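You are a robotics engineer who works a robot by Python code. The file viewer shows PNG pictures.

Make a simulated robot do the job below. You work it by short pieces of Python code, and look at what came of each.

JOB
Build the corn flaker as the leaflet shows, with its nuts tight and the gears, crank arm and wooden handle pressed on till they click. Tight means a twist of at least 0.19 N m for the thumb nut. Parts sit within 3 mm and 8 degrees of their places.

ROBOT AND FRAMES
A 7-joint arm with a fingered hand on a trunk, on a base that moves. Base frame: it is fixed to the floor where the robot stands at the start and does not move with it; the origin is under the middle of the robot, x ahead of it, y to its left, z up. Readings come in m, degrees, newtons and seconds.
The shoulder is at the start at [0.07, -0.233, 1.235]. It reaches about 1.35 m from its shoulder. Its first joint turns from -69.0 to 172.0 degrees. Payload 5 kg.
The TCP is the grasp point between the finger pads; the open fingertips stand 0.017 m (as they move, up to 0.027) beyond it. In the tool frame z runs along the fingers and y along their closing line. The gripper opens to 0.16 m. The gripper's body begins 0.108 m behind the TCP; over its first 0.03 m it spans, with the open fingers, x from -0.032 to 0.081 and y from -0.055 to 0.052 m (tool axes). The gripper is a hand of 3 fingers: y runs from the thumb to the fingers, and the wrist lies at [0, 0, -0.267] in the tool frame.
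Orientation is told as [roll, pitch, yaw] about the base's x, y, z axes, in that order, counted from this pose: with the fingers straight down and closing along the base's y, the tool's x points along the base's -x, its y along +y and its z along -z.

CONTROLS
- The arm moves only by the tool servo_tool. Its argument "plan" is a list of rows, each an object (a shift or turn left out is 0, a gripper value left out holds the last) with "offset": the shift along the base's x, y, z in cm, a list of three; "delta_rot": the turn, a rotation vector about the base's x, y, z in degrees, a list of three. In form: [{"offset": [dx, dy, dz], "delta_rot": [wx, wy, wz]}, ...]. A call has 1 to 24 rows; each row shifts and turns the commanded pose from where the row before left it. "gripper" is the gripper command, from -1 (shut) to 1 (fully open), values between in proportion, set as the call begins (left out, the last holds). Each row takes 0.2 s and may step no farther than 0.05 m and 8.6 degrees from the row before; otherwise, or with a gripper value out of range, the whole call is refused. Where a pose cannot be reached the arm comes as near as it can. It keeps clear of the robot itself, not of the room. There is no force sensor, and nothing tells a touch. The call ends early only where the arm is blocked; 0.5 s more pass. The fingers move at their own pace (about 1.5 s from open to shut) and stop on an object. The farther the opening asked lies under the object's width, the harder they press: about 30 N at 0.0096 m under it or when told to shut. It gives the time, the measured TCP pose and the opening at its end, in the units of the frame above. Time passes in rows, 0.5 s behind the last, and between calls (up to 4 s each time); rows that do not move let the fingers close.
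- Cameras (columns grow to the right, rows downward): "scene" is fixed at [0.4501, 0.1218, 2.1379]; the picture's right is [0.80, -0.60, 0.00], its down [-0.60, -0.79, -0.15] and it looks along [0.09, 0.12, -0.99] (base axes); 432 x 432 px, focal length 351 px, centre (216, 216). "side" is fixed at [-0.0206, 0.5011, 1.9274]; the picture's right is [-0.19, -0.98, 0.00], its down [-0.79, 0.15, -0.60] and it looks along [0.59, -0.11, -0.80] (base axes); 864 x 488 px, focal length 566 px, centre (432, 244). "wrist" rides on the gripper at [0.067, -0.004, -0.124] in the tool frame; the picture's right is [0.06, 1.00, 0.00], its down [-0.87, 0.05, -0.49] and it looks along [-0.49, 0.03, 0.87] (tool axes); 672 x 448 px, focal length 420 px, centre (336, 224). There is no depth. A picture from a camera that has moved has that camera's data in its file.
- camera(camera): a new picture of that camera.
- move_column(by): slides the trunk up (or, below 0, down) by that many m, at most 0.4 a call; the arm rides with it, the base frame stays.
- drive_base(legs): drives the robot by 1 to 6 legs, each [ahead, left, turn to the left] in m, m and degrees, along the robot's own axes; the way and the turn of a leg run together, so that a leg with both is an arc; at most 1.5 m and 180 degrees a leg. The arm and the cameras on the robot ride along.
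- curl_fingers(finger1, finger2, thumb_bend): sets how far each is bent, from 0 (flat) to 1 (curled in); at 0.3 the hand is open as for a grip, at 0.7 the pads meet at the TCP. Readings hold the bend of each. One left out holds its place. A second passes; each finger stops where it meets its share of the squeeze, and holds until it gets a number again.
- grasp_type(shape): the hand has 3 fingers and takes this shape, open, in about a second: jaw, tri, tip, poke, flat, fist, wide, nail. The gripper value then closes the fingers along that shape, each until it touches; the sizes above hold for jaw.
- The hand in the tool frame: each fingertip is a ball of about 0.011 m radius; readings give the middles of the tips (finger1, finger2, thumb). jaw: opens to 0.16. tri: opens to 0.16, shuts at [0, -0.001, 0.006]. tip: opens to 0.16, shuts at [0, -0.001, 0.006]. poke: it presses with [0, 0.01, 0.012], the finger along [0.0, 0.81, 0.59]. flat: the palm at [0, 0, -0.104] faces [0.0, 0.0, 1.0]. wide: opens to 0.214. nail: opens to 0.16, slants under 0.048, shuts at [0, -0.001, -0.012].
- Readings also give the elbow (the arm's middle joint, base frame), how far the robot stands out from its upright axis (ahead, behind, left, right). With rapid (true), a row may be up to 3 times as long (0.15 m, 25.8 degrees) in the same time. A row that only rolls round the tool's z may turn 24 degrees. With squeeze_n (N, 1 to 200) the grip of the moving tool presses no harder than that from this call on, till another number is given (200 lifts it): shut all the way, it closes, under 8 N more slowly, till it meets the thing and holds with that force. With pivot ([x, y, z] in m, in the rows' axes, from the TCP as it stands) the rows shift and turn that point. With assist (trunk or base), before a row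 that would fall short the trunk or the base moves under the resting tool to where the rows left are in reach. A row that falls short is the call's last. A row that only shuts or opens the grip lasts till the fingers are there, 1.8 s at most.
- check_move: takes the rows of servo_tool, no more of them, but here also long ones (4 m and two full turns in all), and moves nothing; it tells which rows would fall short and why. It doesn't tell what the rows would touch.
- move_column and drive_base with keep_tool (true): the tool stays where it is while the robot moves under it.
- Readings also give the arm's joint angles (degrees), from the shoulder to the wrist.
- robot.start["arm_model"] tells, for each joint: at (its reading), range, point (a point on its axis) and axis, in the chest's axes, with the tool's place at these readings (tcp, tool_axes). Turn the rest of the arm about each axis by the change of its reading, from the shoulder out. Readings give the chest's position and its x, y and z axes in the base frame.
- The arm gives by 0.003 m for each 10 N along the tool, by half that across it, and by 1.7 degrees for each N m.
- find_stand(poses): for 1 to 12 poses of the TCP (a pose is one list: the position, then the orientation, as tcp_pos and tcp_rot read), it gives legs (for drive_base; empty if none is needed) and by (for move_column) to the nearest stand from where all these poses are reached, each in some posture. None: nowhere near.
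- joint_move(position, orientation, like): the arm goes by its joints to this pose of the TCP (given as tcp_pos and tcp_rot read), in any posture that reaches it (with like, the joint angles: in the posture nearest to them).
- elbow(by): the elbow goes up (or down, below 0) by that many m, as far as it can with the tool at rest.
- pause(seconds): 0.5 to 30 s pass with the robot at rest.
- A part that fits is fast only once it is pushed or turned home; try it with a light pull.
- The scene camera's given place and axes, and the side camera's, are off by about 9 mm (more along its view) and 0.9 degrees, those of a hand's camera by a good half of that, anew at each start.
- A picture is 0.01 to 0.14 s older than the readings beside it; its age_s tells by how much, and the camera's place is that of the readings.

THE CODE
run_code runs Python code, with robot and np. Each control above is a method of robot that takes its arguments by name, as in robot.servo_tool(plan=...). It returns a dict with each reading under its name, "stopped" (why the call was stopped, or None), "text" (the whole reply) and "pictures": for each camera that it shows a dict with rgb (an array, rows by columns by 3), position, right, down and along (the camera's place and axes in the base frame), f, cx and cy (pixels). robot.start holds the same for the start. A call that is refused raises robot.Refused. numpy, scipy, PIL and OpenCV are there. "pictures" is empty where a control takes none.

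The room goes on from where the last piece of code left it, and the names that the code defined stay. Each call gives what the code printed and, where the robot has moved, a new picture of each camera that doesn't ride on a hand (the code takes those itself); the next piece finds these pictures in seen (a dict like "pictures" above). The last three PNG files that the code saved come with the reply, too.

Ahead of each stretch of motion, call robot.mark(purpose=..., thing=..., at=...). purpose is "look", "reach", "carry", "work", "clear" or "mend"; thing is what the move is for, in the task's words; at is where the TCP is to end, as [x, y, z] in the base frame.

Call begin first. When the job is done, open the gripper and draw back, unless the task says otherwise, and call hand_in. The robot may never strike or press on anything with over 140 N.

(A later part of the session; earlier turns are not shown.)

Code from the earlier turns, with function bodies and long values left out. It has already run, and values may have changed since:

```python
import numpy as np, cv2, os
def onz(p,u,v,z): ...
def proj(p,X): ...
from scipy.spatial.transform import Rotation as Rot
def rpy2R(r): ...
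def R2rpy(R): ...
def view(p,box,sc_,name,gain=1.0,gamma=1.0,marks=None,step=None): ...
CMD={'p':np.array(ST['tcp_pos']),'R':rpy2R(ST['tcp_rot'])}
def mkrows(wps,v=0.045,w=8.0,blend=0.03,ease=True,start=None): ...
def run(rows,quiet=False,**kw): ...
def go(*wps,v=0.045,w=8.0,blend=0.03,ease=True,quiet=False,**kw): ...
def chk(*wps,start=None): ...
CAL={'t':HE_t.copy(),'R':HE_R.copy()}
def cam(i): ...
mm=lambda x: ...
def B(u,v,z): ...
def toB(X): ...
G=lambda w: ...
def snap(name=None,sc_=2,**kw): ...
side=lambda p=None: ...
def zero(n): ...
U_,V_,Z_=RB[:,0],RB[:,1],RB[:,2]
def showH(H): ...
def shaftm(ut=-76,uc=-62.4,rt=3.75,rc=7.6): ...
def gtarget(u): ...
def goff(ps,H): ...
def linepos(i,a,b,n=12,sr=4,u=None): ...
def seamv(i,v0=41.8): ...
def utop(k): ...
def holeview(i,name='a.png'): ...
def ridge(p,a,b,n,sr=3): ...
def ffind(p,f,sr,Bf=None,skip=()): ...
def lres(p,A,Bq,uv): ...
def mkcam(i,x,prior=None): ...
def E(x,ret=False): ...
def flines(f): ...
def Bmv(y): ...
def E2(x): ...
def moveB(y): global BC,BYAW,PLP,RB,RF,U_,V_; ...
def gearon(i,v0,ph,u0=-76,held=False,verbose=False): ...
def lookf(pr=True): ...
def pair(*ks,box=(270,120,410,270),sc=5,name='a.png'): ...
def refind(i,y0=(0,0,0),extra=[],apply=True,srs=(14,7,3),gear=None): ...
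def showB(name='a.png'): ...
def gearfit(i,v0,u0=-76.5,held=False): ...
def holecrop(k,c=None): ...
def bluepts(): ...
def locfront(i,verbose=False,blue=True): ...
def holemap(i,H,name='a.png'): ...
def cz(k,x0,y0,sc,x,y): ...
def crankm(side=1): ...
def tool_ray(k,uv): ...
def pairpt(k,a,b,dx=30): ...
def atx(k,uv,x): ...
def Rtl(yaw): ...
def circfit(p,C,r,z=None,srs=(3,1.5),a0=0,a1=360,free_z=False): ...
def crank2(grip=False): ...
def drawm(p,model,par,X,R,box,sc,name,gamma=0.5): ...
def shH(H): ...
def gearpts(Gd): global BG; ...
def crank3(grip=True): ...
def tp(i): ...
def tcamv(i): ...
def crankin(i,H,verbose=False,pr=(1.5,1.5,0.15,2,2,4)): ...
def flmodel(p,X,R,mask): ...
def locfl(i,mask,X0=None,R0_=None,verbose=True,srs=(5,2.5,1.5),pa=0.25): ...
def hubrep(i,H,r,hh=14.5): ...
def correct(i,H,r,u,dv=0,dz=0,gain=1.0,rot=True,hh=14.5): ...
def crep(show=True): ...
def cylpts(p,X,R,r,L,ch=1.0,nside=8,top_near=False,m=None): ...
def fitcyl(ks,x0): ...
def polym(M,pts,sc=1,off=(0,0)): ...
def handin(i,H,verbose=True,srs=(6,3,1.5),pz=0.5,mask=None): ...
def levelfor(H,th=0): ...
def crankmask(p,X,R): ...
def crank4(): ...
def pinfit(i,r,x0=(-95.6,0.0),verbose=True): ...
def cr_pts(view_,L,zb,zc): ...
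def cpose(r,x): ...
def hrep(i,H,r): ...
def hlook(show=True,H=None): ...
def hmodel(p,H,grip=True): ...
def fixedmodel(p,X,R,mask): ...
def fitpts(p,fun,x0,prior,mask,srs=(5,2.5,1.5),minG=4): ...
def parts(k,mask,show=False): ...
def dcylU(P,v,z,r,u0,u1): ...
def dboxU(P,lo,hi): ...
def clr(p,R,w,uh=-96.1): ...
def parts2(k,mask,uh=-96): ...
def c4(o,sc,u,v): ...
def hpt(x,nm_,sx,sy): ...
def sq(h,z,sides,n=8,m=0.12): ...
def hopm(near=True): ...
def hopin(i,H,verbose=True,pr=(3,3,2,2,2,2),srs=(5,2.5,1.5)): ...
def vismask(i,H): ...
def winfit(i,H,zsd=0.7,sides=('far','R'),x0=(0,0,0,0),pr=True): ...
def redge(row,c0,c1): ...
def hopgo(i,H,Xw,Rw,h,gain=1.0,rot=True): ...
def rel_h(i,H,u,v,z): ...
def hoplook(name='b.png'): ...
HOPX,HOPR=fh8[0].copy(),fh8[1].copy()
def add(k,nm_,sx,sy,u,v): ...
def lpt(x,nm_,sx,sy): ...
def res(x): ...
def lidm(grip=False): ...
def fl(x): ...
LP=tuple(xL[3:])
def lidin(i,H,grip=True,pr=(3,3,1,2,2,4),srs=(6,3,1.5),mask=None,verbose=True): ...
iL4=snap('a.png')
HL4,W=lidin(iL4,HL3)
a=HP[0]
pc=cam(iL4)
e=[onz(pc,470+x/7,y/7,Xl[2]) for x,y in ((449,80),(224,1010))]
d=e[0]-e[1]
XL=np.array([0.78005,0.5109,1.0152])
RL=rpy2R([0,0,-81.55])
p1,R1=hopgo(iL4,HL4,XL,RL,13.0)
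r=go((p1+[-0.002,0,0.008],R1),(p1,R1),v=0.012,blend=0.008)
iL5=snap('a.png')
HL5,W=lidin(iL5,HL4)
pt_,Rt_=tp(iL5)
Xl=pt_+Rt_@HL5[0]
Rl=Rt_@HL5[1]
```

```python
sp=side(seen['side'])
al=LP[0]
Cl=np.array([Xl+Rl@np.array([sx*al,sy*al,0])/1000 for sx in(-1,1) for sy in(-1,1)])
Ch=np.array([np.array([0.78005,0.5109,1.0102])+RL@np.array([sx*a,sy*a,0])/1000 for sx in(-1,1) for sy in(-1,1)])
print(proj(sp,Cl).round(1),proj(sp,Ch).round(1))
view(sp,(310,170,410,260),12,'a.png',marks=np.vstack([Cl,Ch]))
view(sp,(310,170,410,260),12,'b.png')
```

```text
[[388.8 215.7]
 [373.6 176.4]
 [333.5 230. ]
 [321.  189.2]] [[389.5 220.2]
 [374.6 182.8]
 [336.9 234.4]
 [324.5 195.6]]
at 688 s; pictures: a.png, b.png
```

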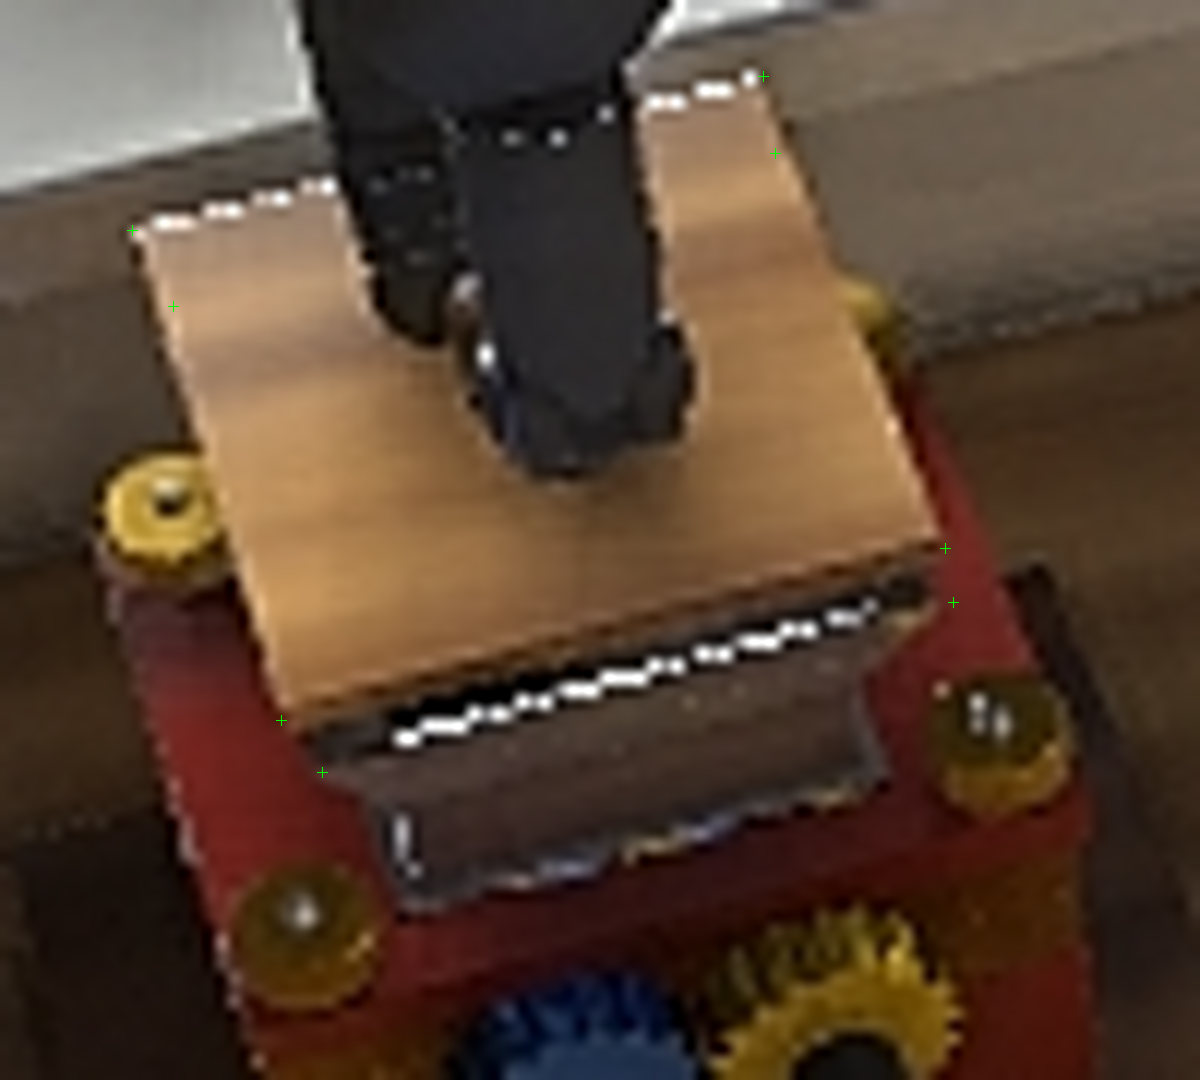

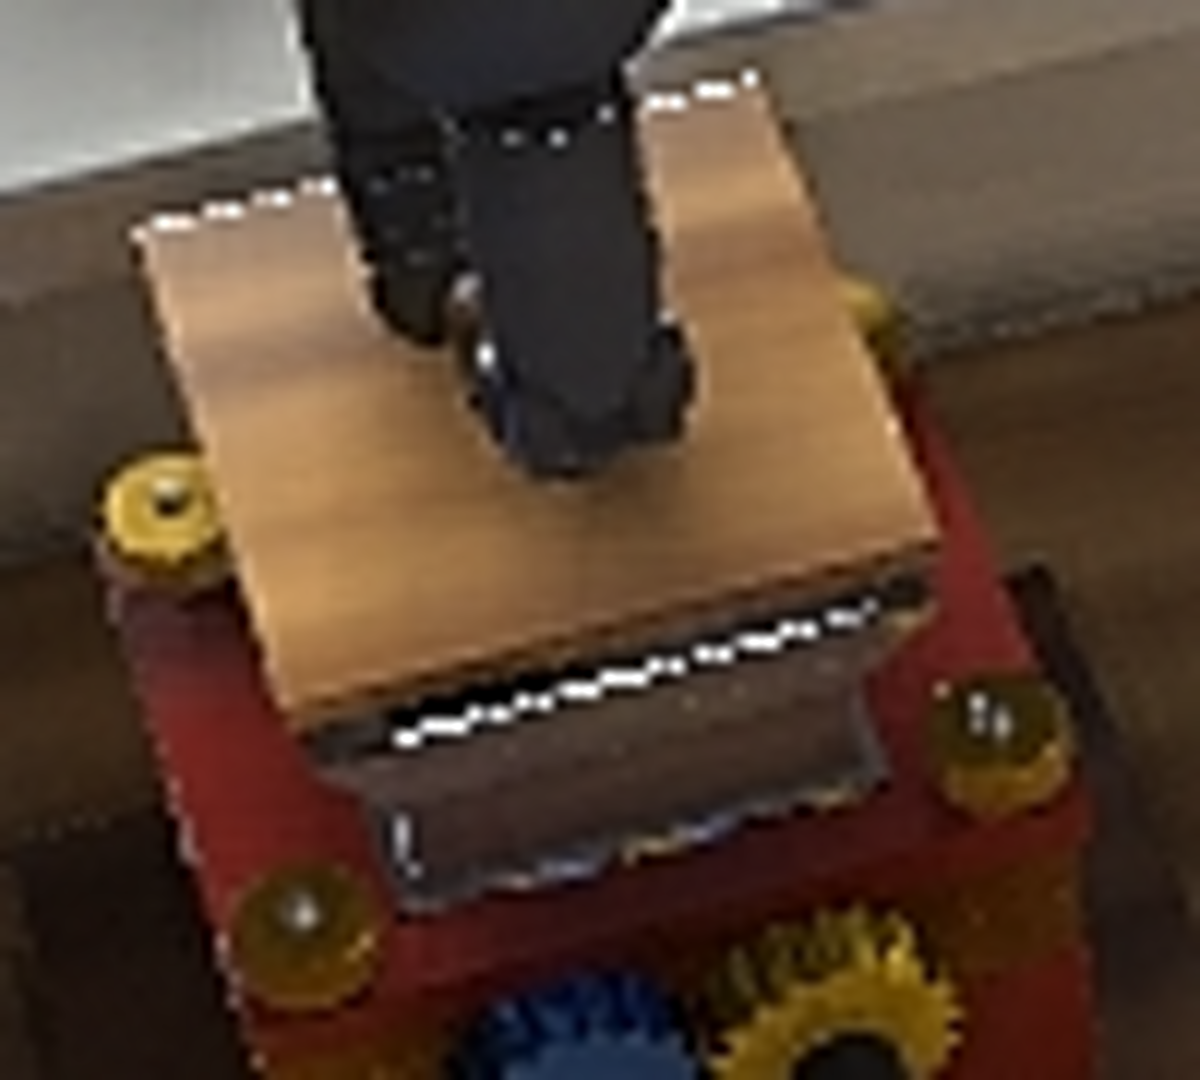

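```python
XL=np.array([0.78005,0.5109,1.0152])+0.0007*V_
p1,R1=hopgo(iL5,HL5,XL,RL,3.0)
print(mm(p1-CMD['p']),R2rpy(R1),R2rpy(CMD['R']))
R1=Rot.from_matrix([R1,R1,CMD['R']]).mean().as_matrix()
pm=p1.copy(); pm[2]=CMD['p'][2]-0.002
robot.mark(purpose='carry',thing='lid',at=[float(p1[0]),float(p1[1]),1.037])
r=go((pm,R1),(p1,R1),v=0.003,blend=0.001)
iL6=snap('a.png')
HL6,W=lidin(iL6,HL5)
pt_,Rt_=tp(iL6); Xl=pt_+Rt_@HL6[0]; Rl=Rt_@HL6[1]; print('lid',mm(Xl),toB(Xl),R2rpy(Rl))
print(r['fingertips'],r['grip_width'])
view(cam(iL6),(0,0,672,448),2,'a.png',gamma=0.8,marks=W)
s_=robot.camera(camera='side')['pictures']['side']
view(side(s_),(310,170,410,260),12,'b.png')
```

```text
[  0.6  -1.7 -10.6] [  1.6662  -0.0512 -82.5712] [  2.277    0.2554 -83.0161]
t 689.1 tcp [0.7734 0.5101 1.0392] [2.0, 0.0, -82.8] err mm [-0.8  0.4  1.2] deg [-0.03 -0.14 -0.08] w 0.0149 q [92.7, 3.7, -108.1, 83.5, -71.9, 2.3, 163.0]
snap 335 pose [ 773.4  510.4 1039.3] [  2.08   0.01 -82.78] vs cmd [-0.8  0.7  1.3] [-0.01 -0.21 -0.06]
lid in hand [ 0.9  4.  21.5] [ 1.21  0.38 -2.06] med 0.20 n 49
lid [ 778.   511.9 1017.9] [  -1.7    1.3 1017.9] [  0.8777   0.3381 -80.7112]
[[0.0151, 0.018, 0.0058], [-0.0156, 0.0137, 0.0049], [-0.0001, -0.0176, 0.004]] 0.0149
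at 689 s; pictures: scene, side, a.png, b.png
```

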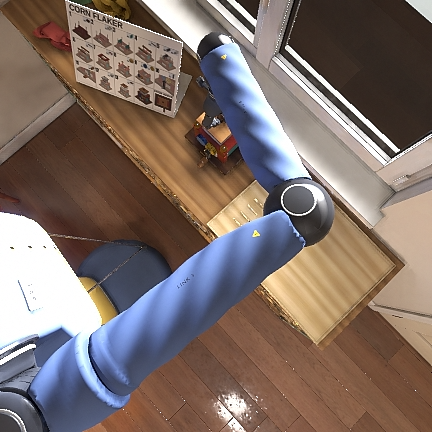

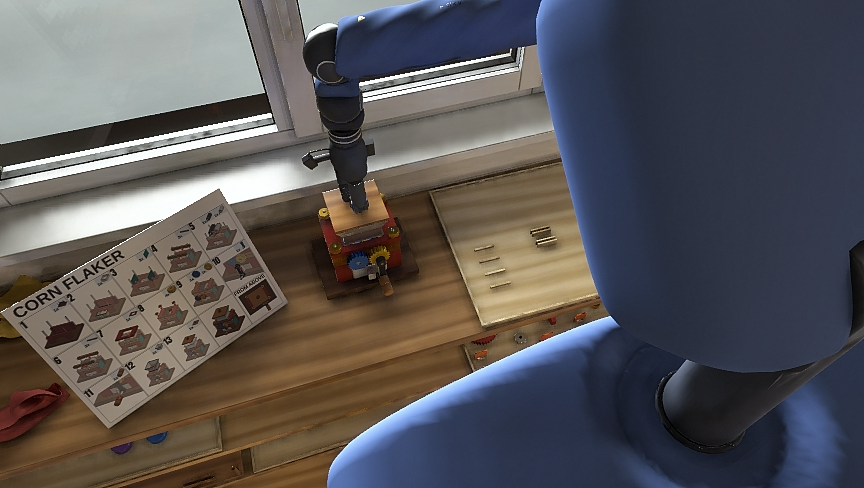

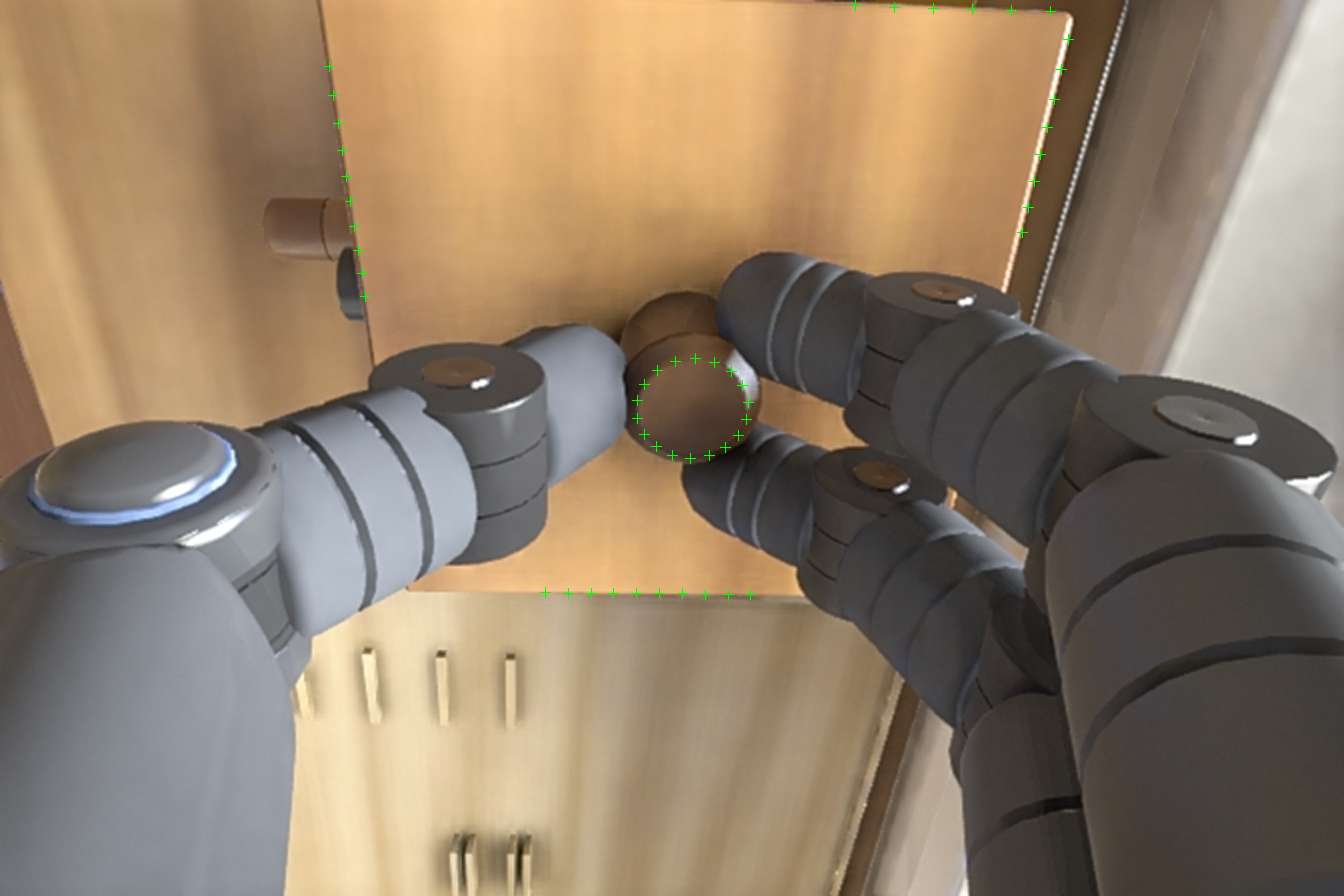

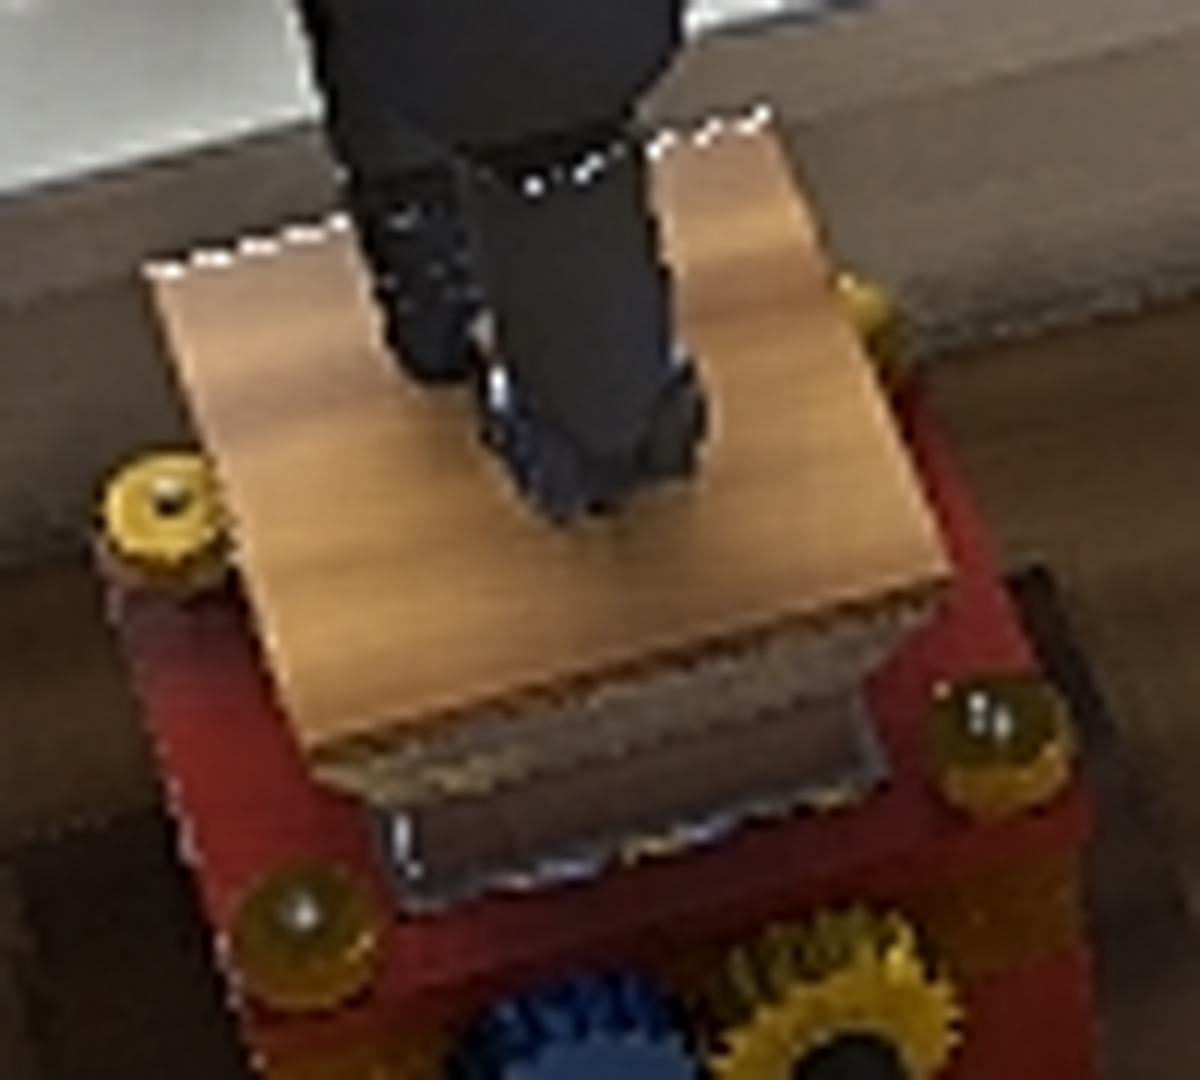

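```python
robot.mark(purpose='carry',thing='lid',at=[0.774,0.5098,1.036])
p1=CMD['p']+0.0006*U_-0.0004*V_+np.array([0,0,-0.003])
r=go((p1,CMD['R']),v=0.0012)
iL7=snap('a.png')
HL7,W=lidin(iL7,HL6)
pt_,Rt_=tp(iL7); Xl=pt_+Rt_@HL7[0]; Rl=Rt_@HL7[1]; print('lid',mm(Xl),toB(Xl),R2rpy(Rl))
print(r['fingertips'],r['grip_width'])
view(cam(iL7),(0,0,672,448),2,'a.png',gamma=0.8,marks=W)
s_=robot.camera(camera='side')['pictures']['side']
view(side(s_),(310,170,410,260),12,'b.png')
```

```text
t 690.5 tcp [0.775  0.5094 1.0361] [2.2, 0.0, -82.8] err mm [ 0.2 -0.   1.1] deg [-0.01 -0.33 -0.08] w 0.0149 q [92.5, 3.6, -108.2, 83.1, -71.8, 2.2, 162.7]
snap 336 pose [ 774.9  509.1 1036.9] [  2.17  -0.04 -82.73] vs cmd [ 0.1 -0.3  2. ] [-0.06 -0.31 -0.01]
lid in hand [ 0.8  4.  21.6] [ 1.51  0.39 -1.72] med 0.18 n 47
lid [ 779.6  510.5 1015.5] [  -0.4   -0.3 1015.5] [  0.663    0.3043 -81.0004]
[[0.0151, 0.018, 0.0058], [-0.0156, 0.0137, 0.0049], [-0.0001, -0.0176, 0.004]] 0.0149
at 691 s; pictures: scene, side, a.png, b.png
```

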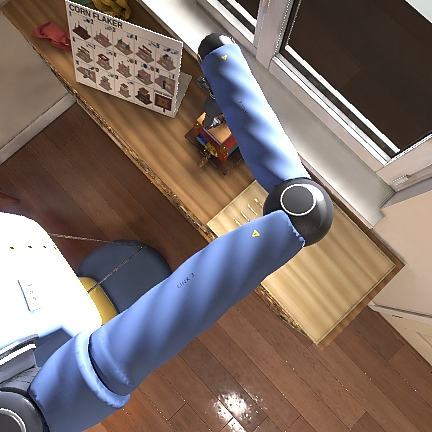

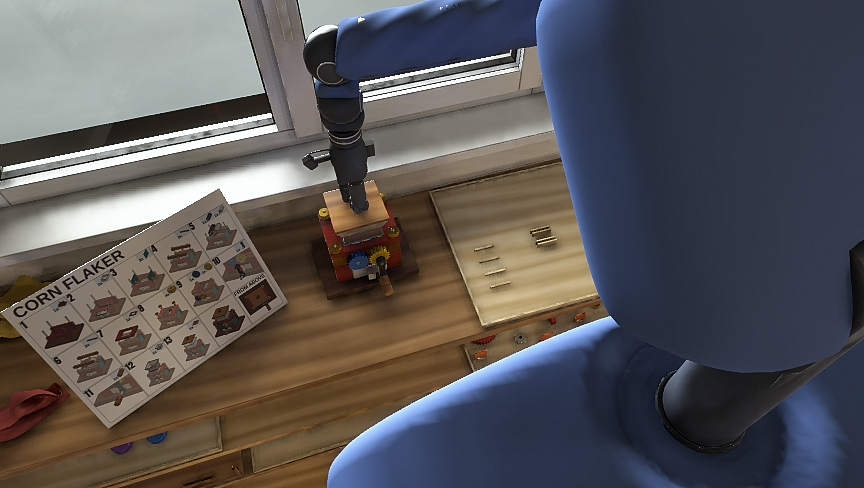

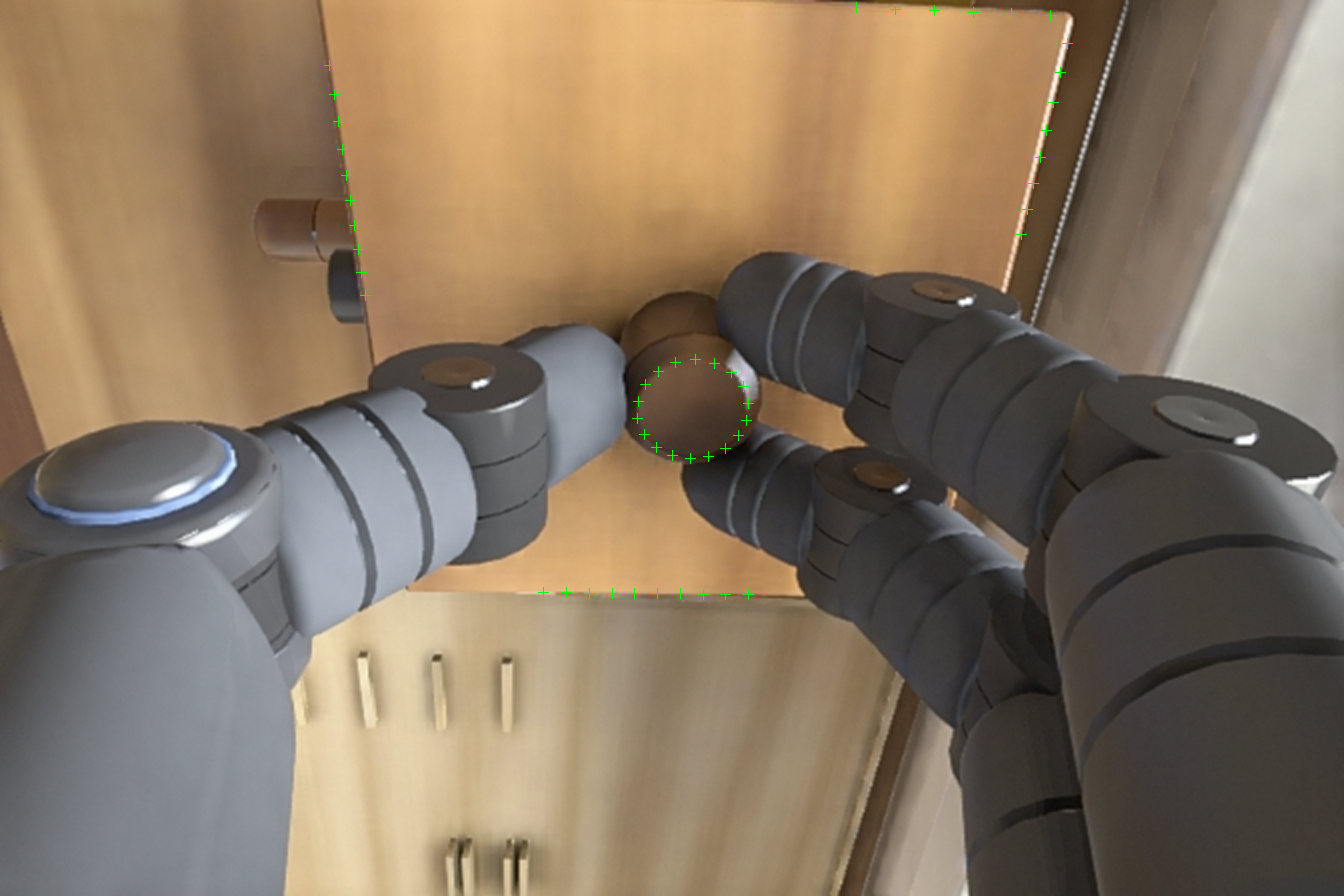

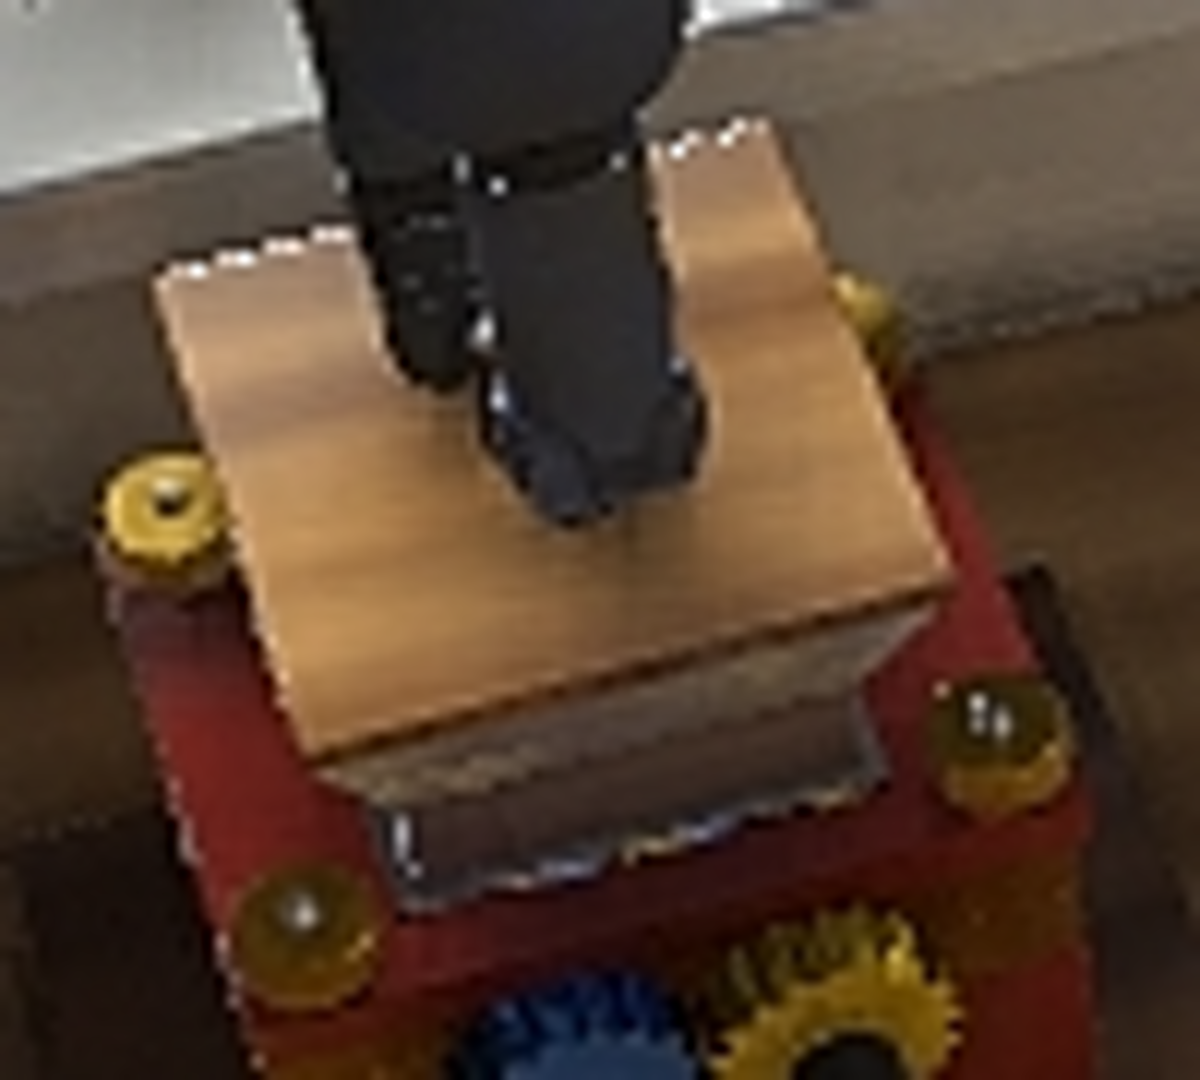

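```python
robot.mark(purpose='carry',thing='lid',at=[0.7748,0.5094,1.0335])
r=go((CMD['p']+[0,0,-0.002],CMD['R']),v=0.0012)
iL8=snap('a.png')
HL8,W=lidin(iL8,HL7)
pt_,Rt_=tp(iL8); Xl=pt_+Rt_@HL8[0]; Rl=Rt_@HL8[1]; print('lid',mm(Xl),toB(Xl),R2rpy(Rl))
print(r['fingertips'],r['grip_width'])
robot.mark(purpose='clear',thing='lid',at=[0.7748,0.5094,1.0335])
r=run(zero(2),gripper=G(0.045),squeeze_n=200)
iL9=snap('a.png')
HL9,W=lidin(iL9,HL8)
pt_,Rt_=tp(iL9); Xl=pt_+Rt_@HL9[0]; Rl=Rt_@HL9[1]; print('lid',mm(Xl),toB(Xl),R2rpy(Rl))
print(r['fingertips'],r['grip_width'])
view(cam(iL9),(0,0,672,448),2,'a.png',gamma=0.8,marks=W)
s_=robot.camera(camera='side')['pictures']['side']
view(side(s_),(310,170,410,260),12,'b.png')
```

```text
t 691.1 tcp [0.7765 0.509  1.0346] [2.2, 0.0, -82.8] err mm [ 1.7 -0.4  1.6] deg [-0.01 -0.33 -0.08] w 0.0149 q [92.4, 3.6, -108.2, 83.0, -71.7, 2.2, 162.7]
snap 337 pose [ 776.7  509.3 1035.6] [  2.17   0.02 -82.81] vs cmd [ 1.9 -0.1  2.6] [ 0.   -0.3  -0.09]
lid in hand [ 0.7  3.8 21.6] [ 1.77  0.02 -1.38] med 0.09 n 46
lid [ 781.3  510.6 1014.2] [   1.3   -0.5 1014.2] [  0.4049   0.0071 -81.4301]
[[0.0151, 0.018, 0.0058], [-0.0156, 0.0137, 0.0049], [-0.0001, -0.0176, 0.004]] 0.0149
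t 692.7 tcp [0.7767 0.5087 1.035 ] [1.9, 0.0, -82.8] err mm [ 1.9 -0.7  2. ] deg [-0.05 -0.04 -0.08] w 0.0453 q [92.4, 3.6, -108.2, 82.8, -71.8, 2.3, 162.5]
snap 338 pose [ 776.   508.8 1036. ] [  1.94  -0.   -82.77] vs cmd [ 1.1 -0.6  3. ] [-0.04 -0.08 -0.05]
lid in hand [ 1.   3.  21.9] [ 1.97  0.05 -1.39] med 0.11 n 43
lid [ 779.6  510.3 1014.3] [  -0.4   -0.4 1014.3] [ -0.0308   0.0266 -81.3782]
[[0.0148, 0.0328, 0.0057], [-0.0153, 0.0329, 0.0059], [0.0003, -0.0359, 0.0058]] 0.0453
at 693 s; pictures: scene, side, a.png, b.png
```

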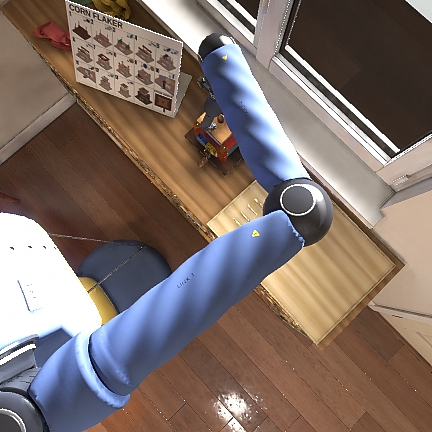

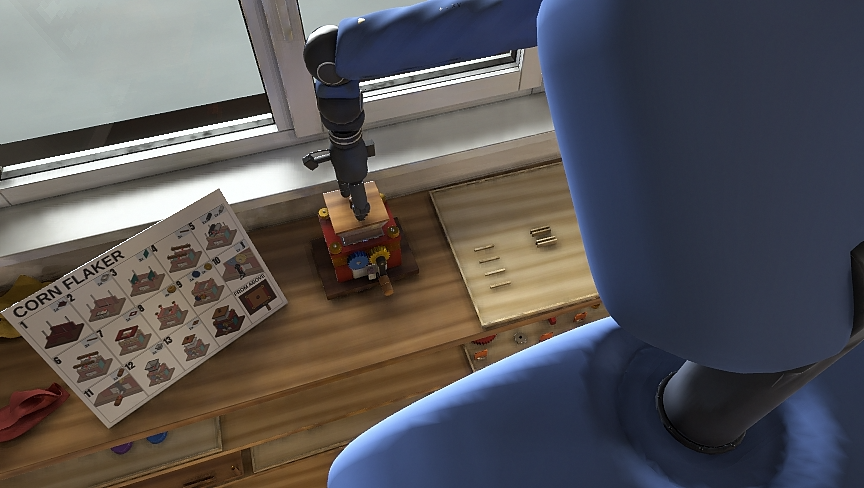

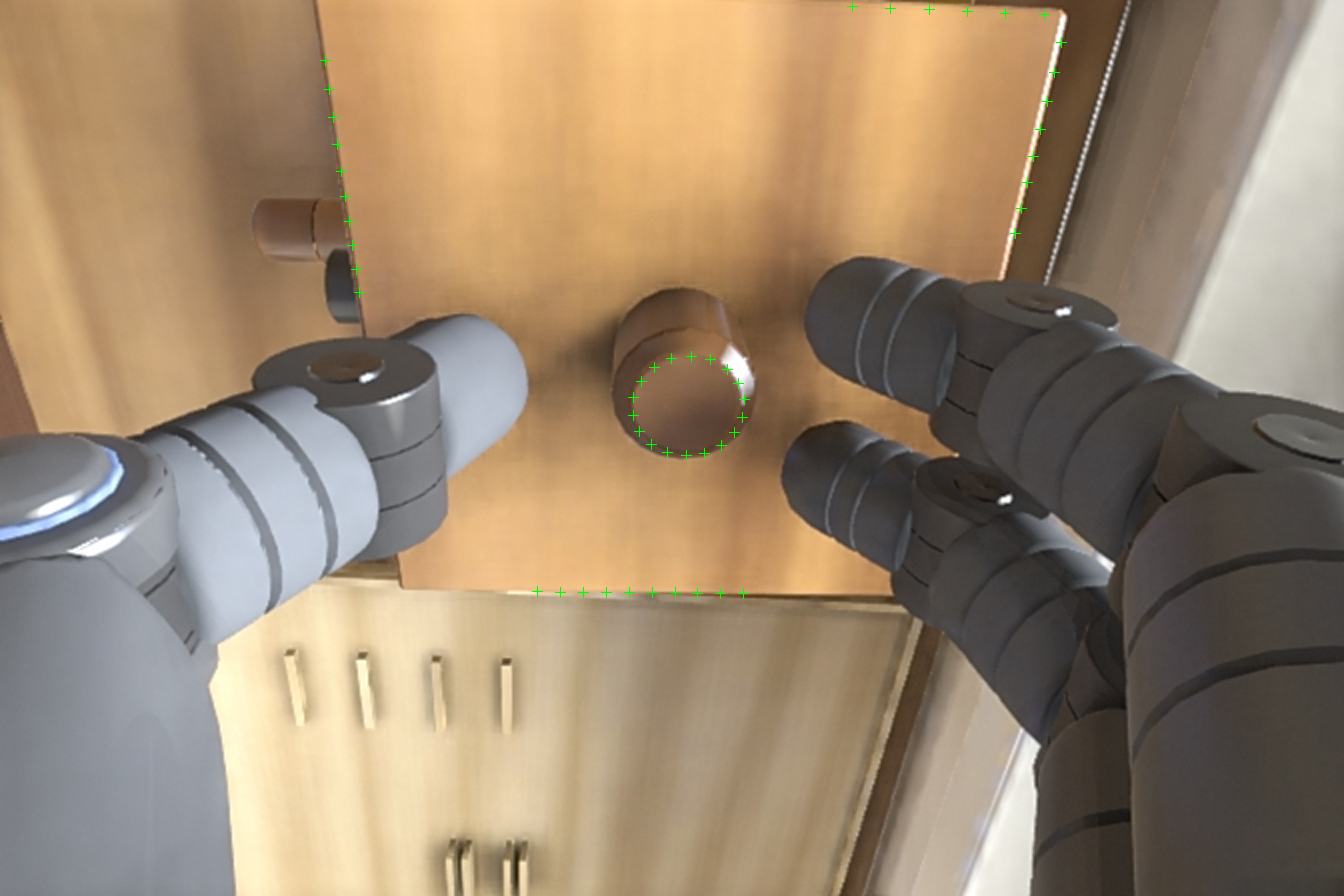

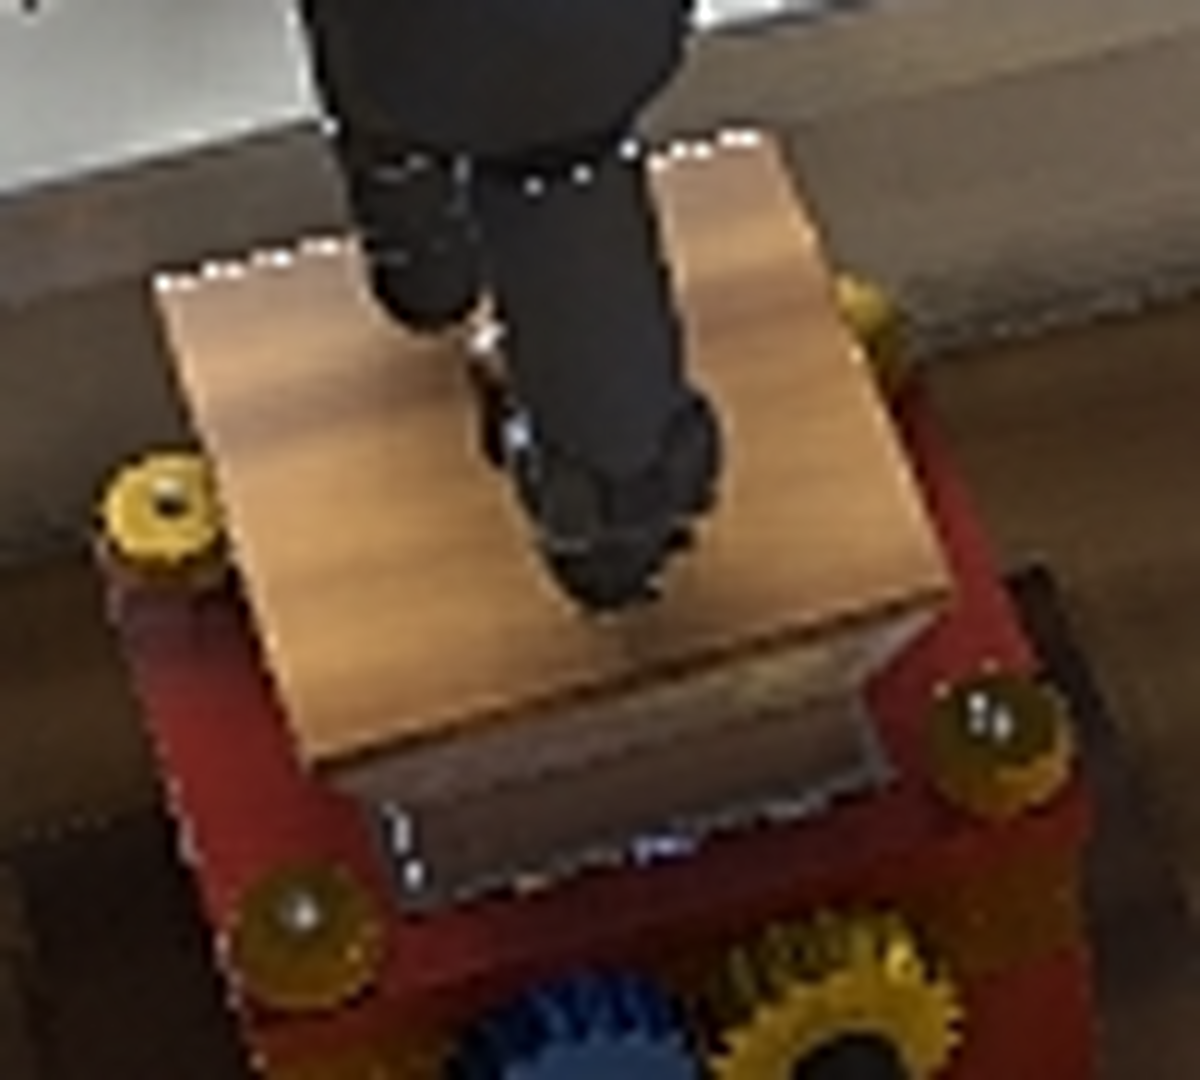

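```python
pE=B(-230,-130,1120); RE=rpy2R([0,0,0])
w0=(CMD['p']+[0,0,0.05],CMD['R'])
w1=(B(-40,-20,1115),rpy2R([1,0,-70]))
chk(w0,w1,(pE,RE))
robot.mark(purpose='clear',thing='lid',at=[float(x) for x in pE])
rows=mkrows([w0,w1,(pE,RE)],0.035,8.0,0.03,True)
print(len(rows)); 
cz=np.cumsum([x['offset'][2] for x in rows]); k=int(np.argmax(cz>3.5))+1; print(k,cz[:k])
r=run(rows[:k],quiet=True)
if not r['stopped']:
    r=run(rows[k:],gripper=1)
iF=snap('a.png')
```

```text
every row is in reach
fingertips at the last pose, as now bent (base frame): [[0.558, 0.38, 1.115], [0.588, 0.38, 1.116], [0.573, 0.311, 1.116]]
13
2 [1.9109 4.9425]
t 696.4 tcp [0.5723 0.3475 1.1213] [0.1, -0.1, 0.0] err mm [-0.6  0.9  1.3] deg [ 0.1 -0.1  0. ] w 0.1599 q [108.2, 19.7, -115.6, 124.2, -64.7, 3.4, 101.6]
snap 339 pose [ 572.9  347.2 1121.9] [ 0.16 -0.09 -0.04] vs cmd [-0.1  0.6  1.9] [ 0.16 -0.09 -0.04]
at 696 s; pictures: scene, side, a.png
```

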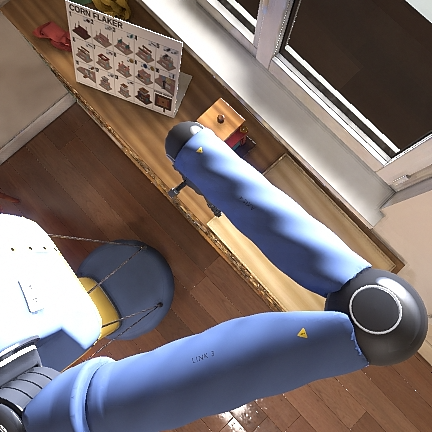

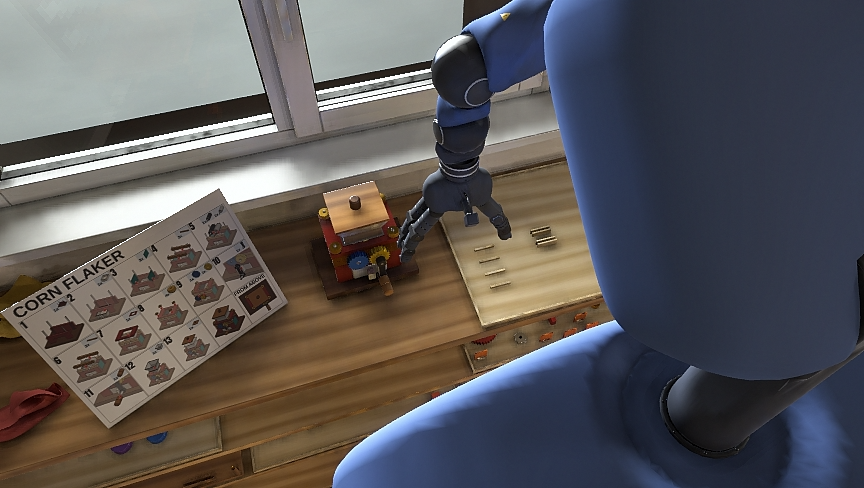

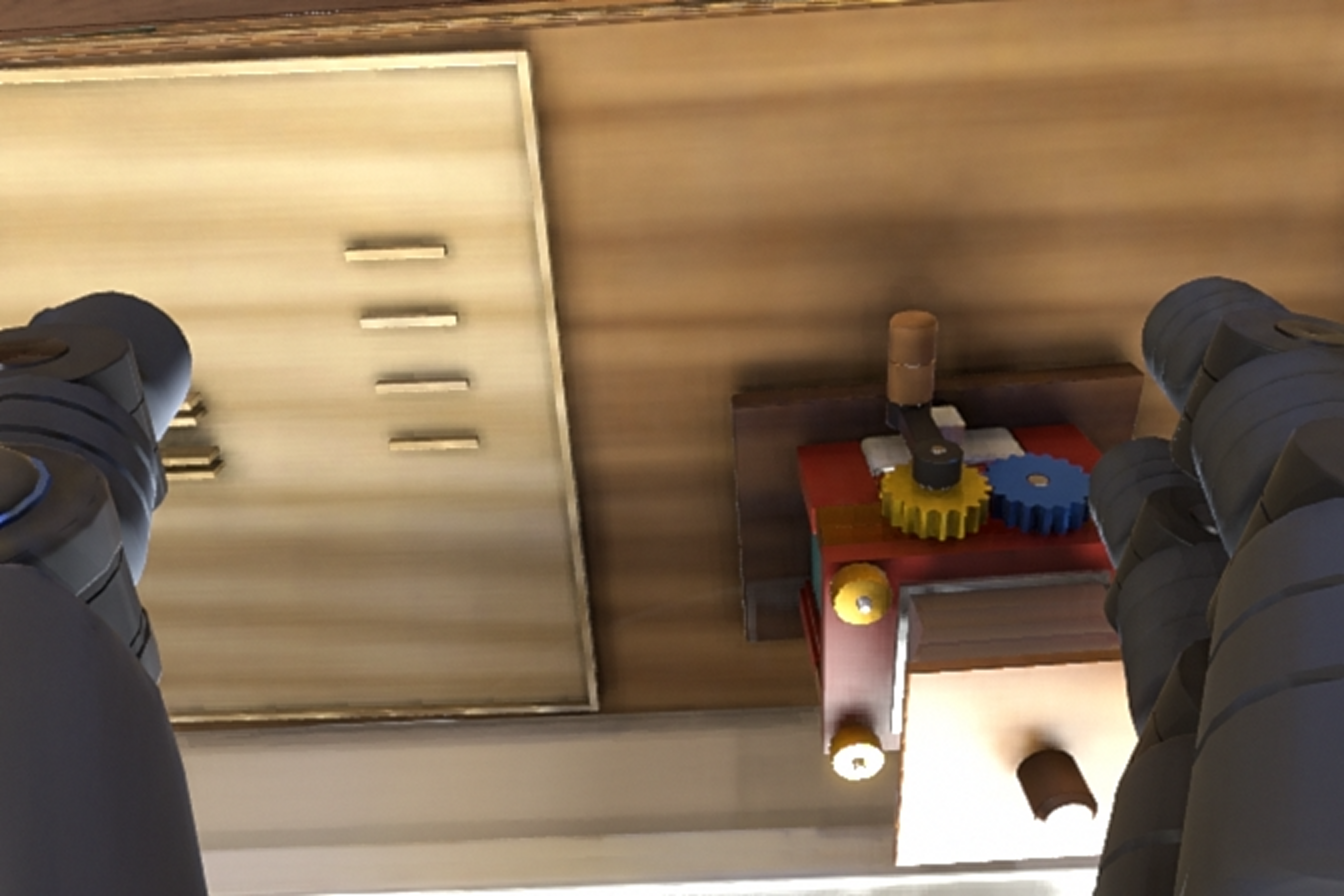

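```python
from PIL import Image
im=Image.fromarray(np.asarray(cam(iF)['rgb']).astype(np.uint8)).crop((350,135,600,445)).rotate(180).resize((1000,1240),Image.BICUBIC)
arr=(255*(np.asarray(im)/255.)**0.7).astype(np.uint8); Image.fromarray(arr).save('a.png')
view(side(seen['side']),(295,165,435,315),8,'b.png',gamma=0.75)
view(side(seen['side']),(0,180,300,435),4.5,'c.png',gamma=0.85)
```

```text
at 696 s; pictures: a.png, b.png, c.png
```

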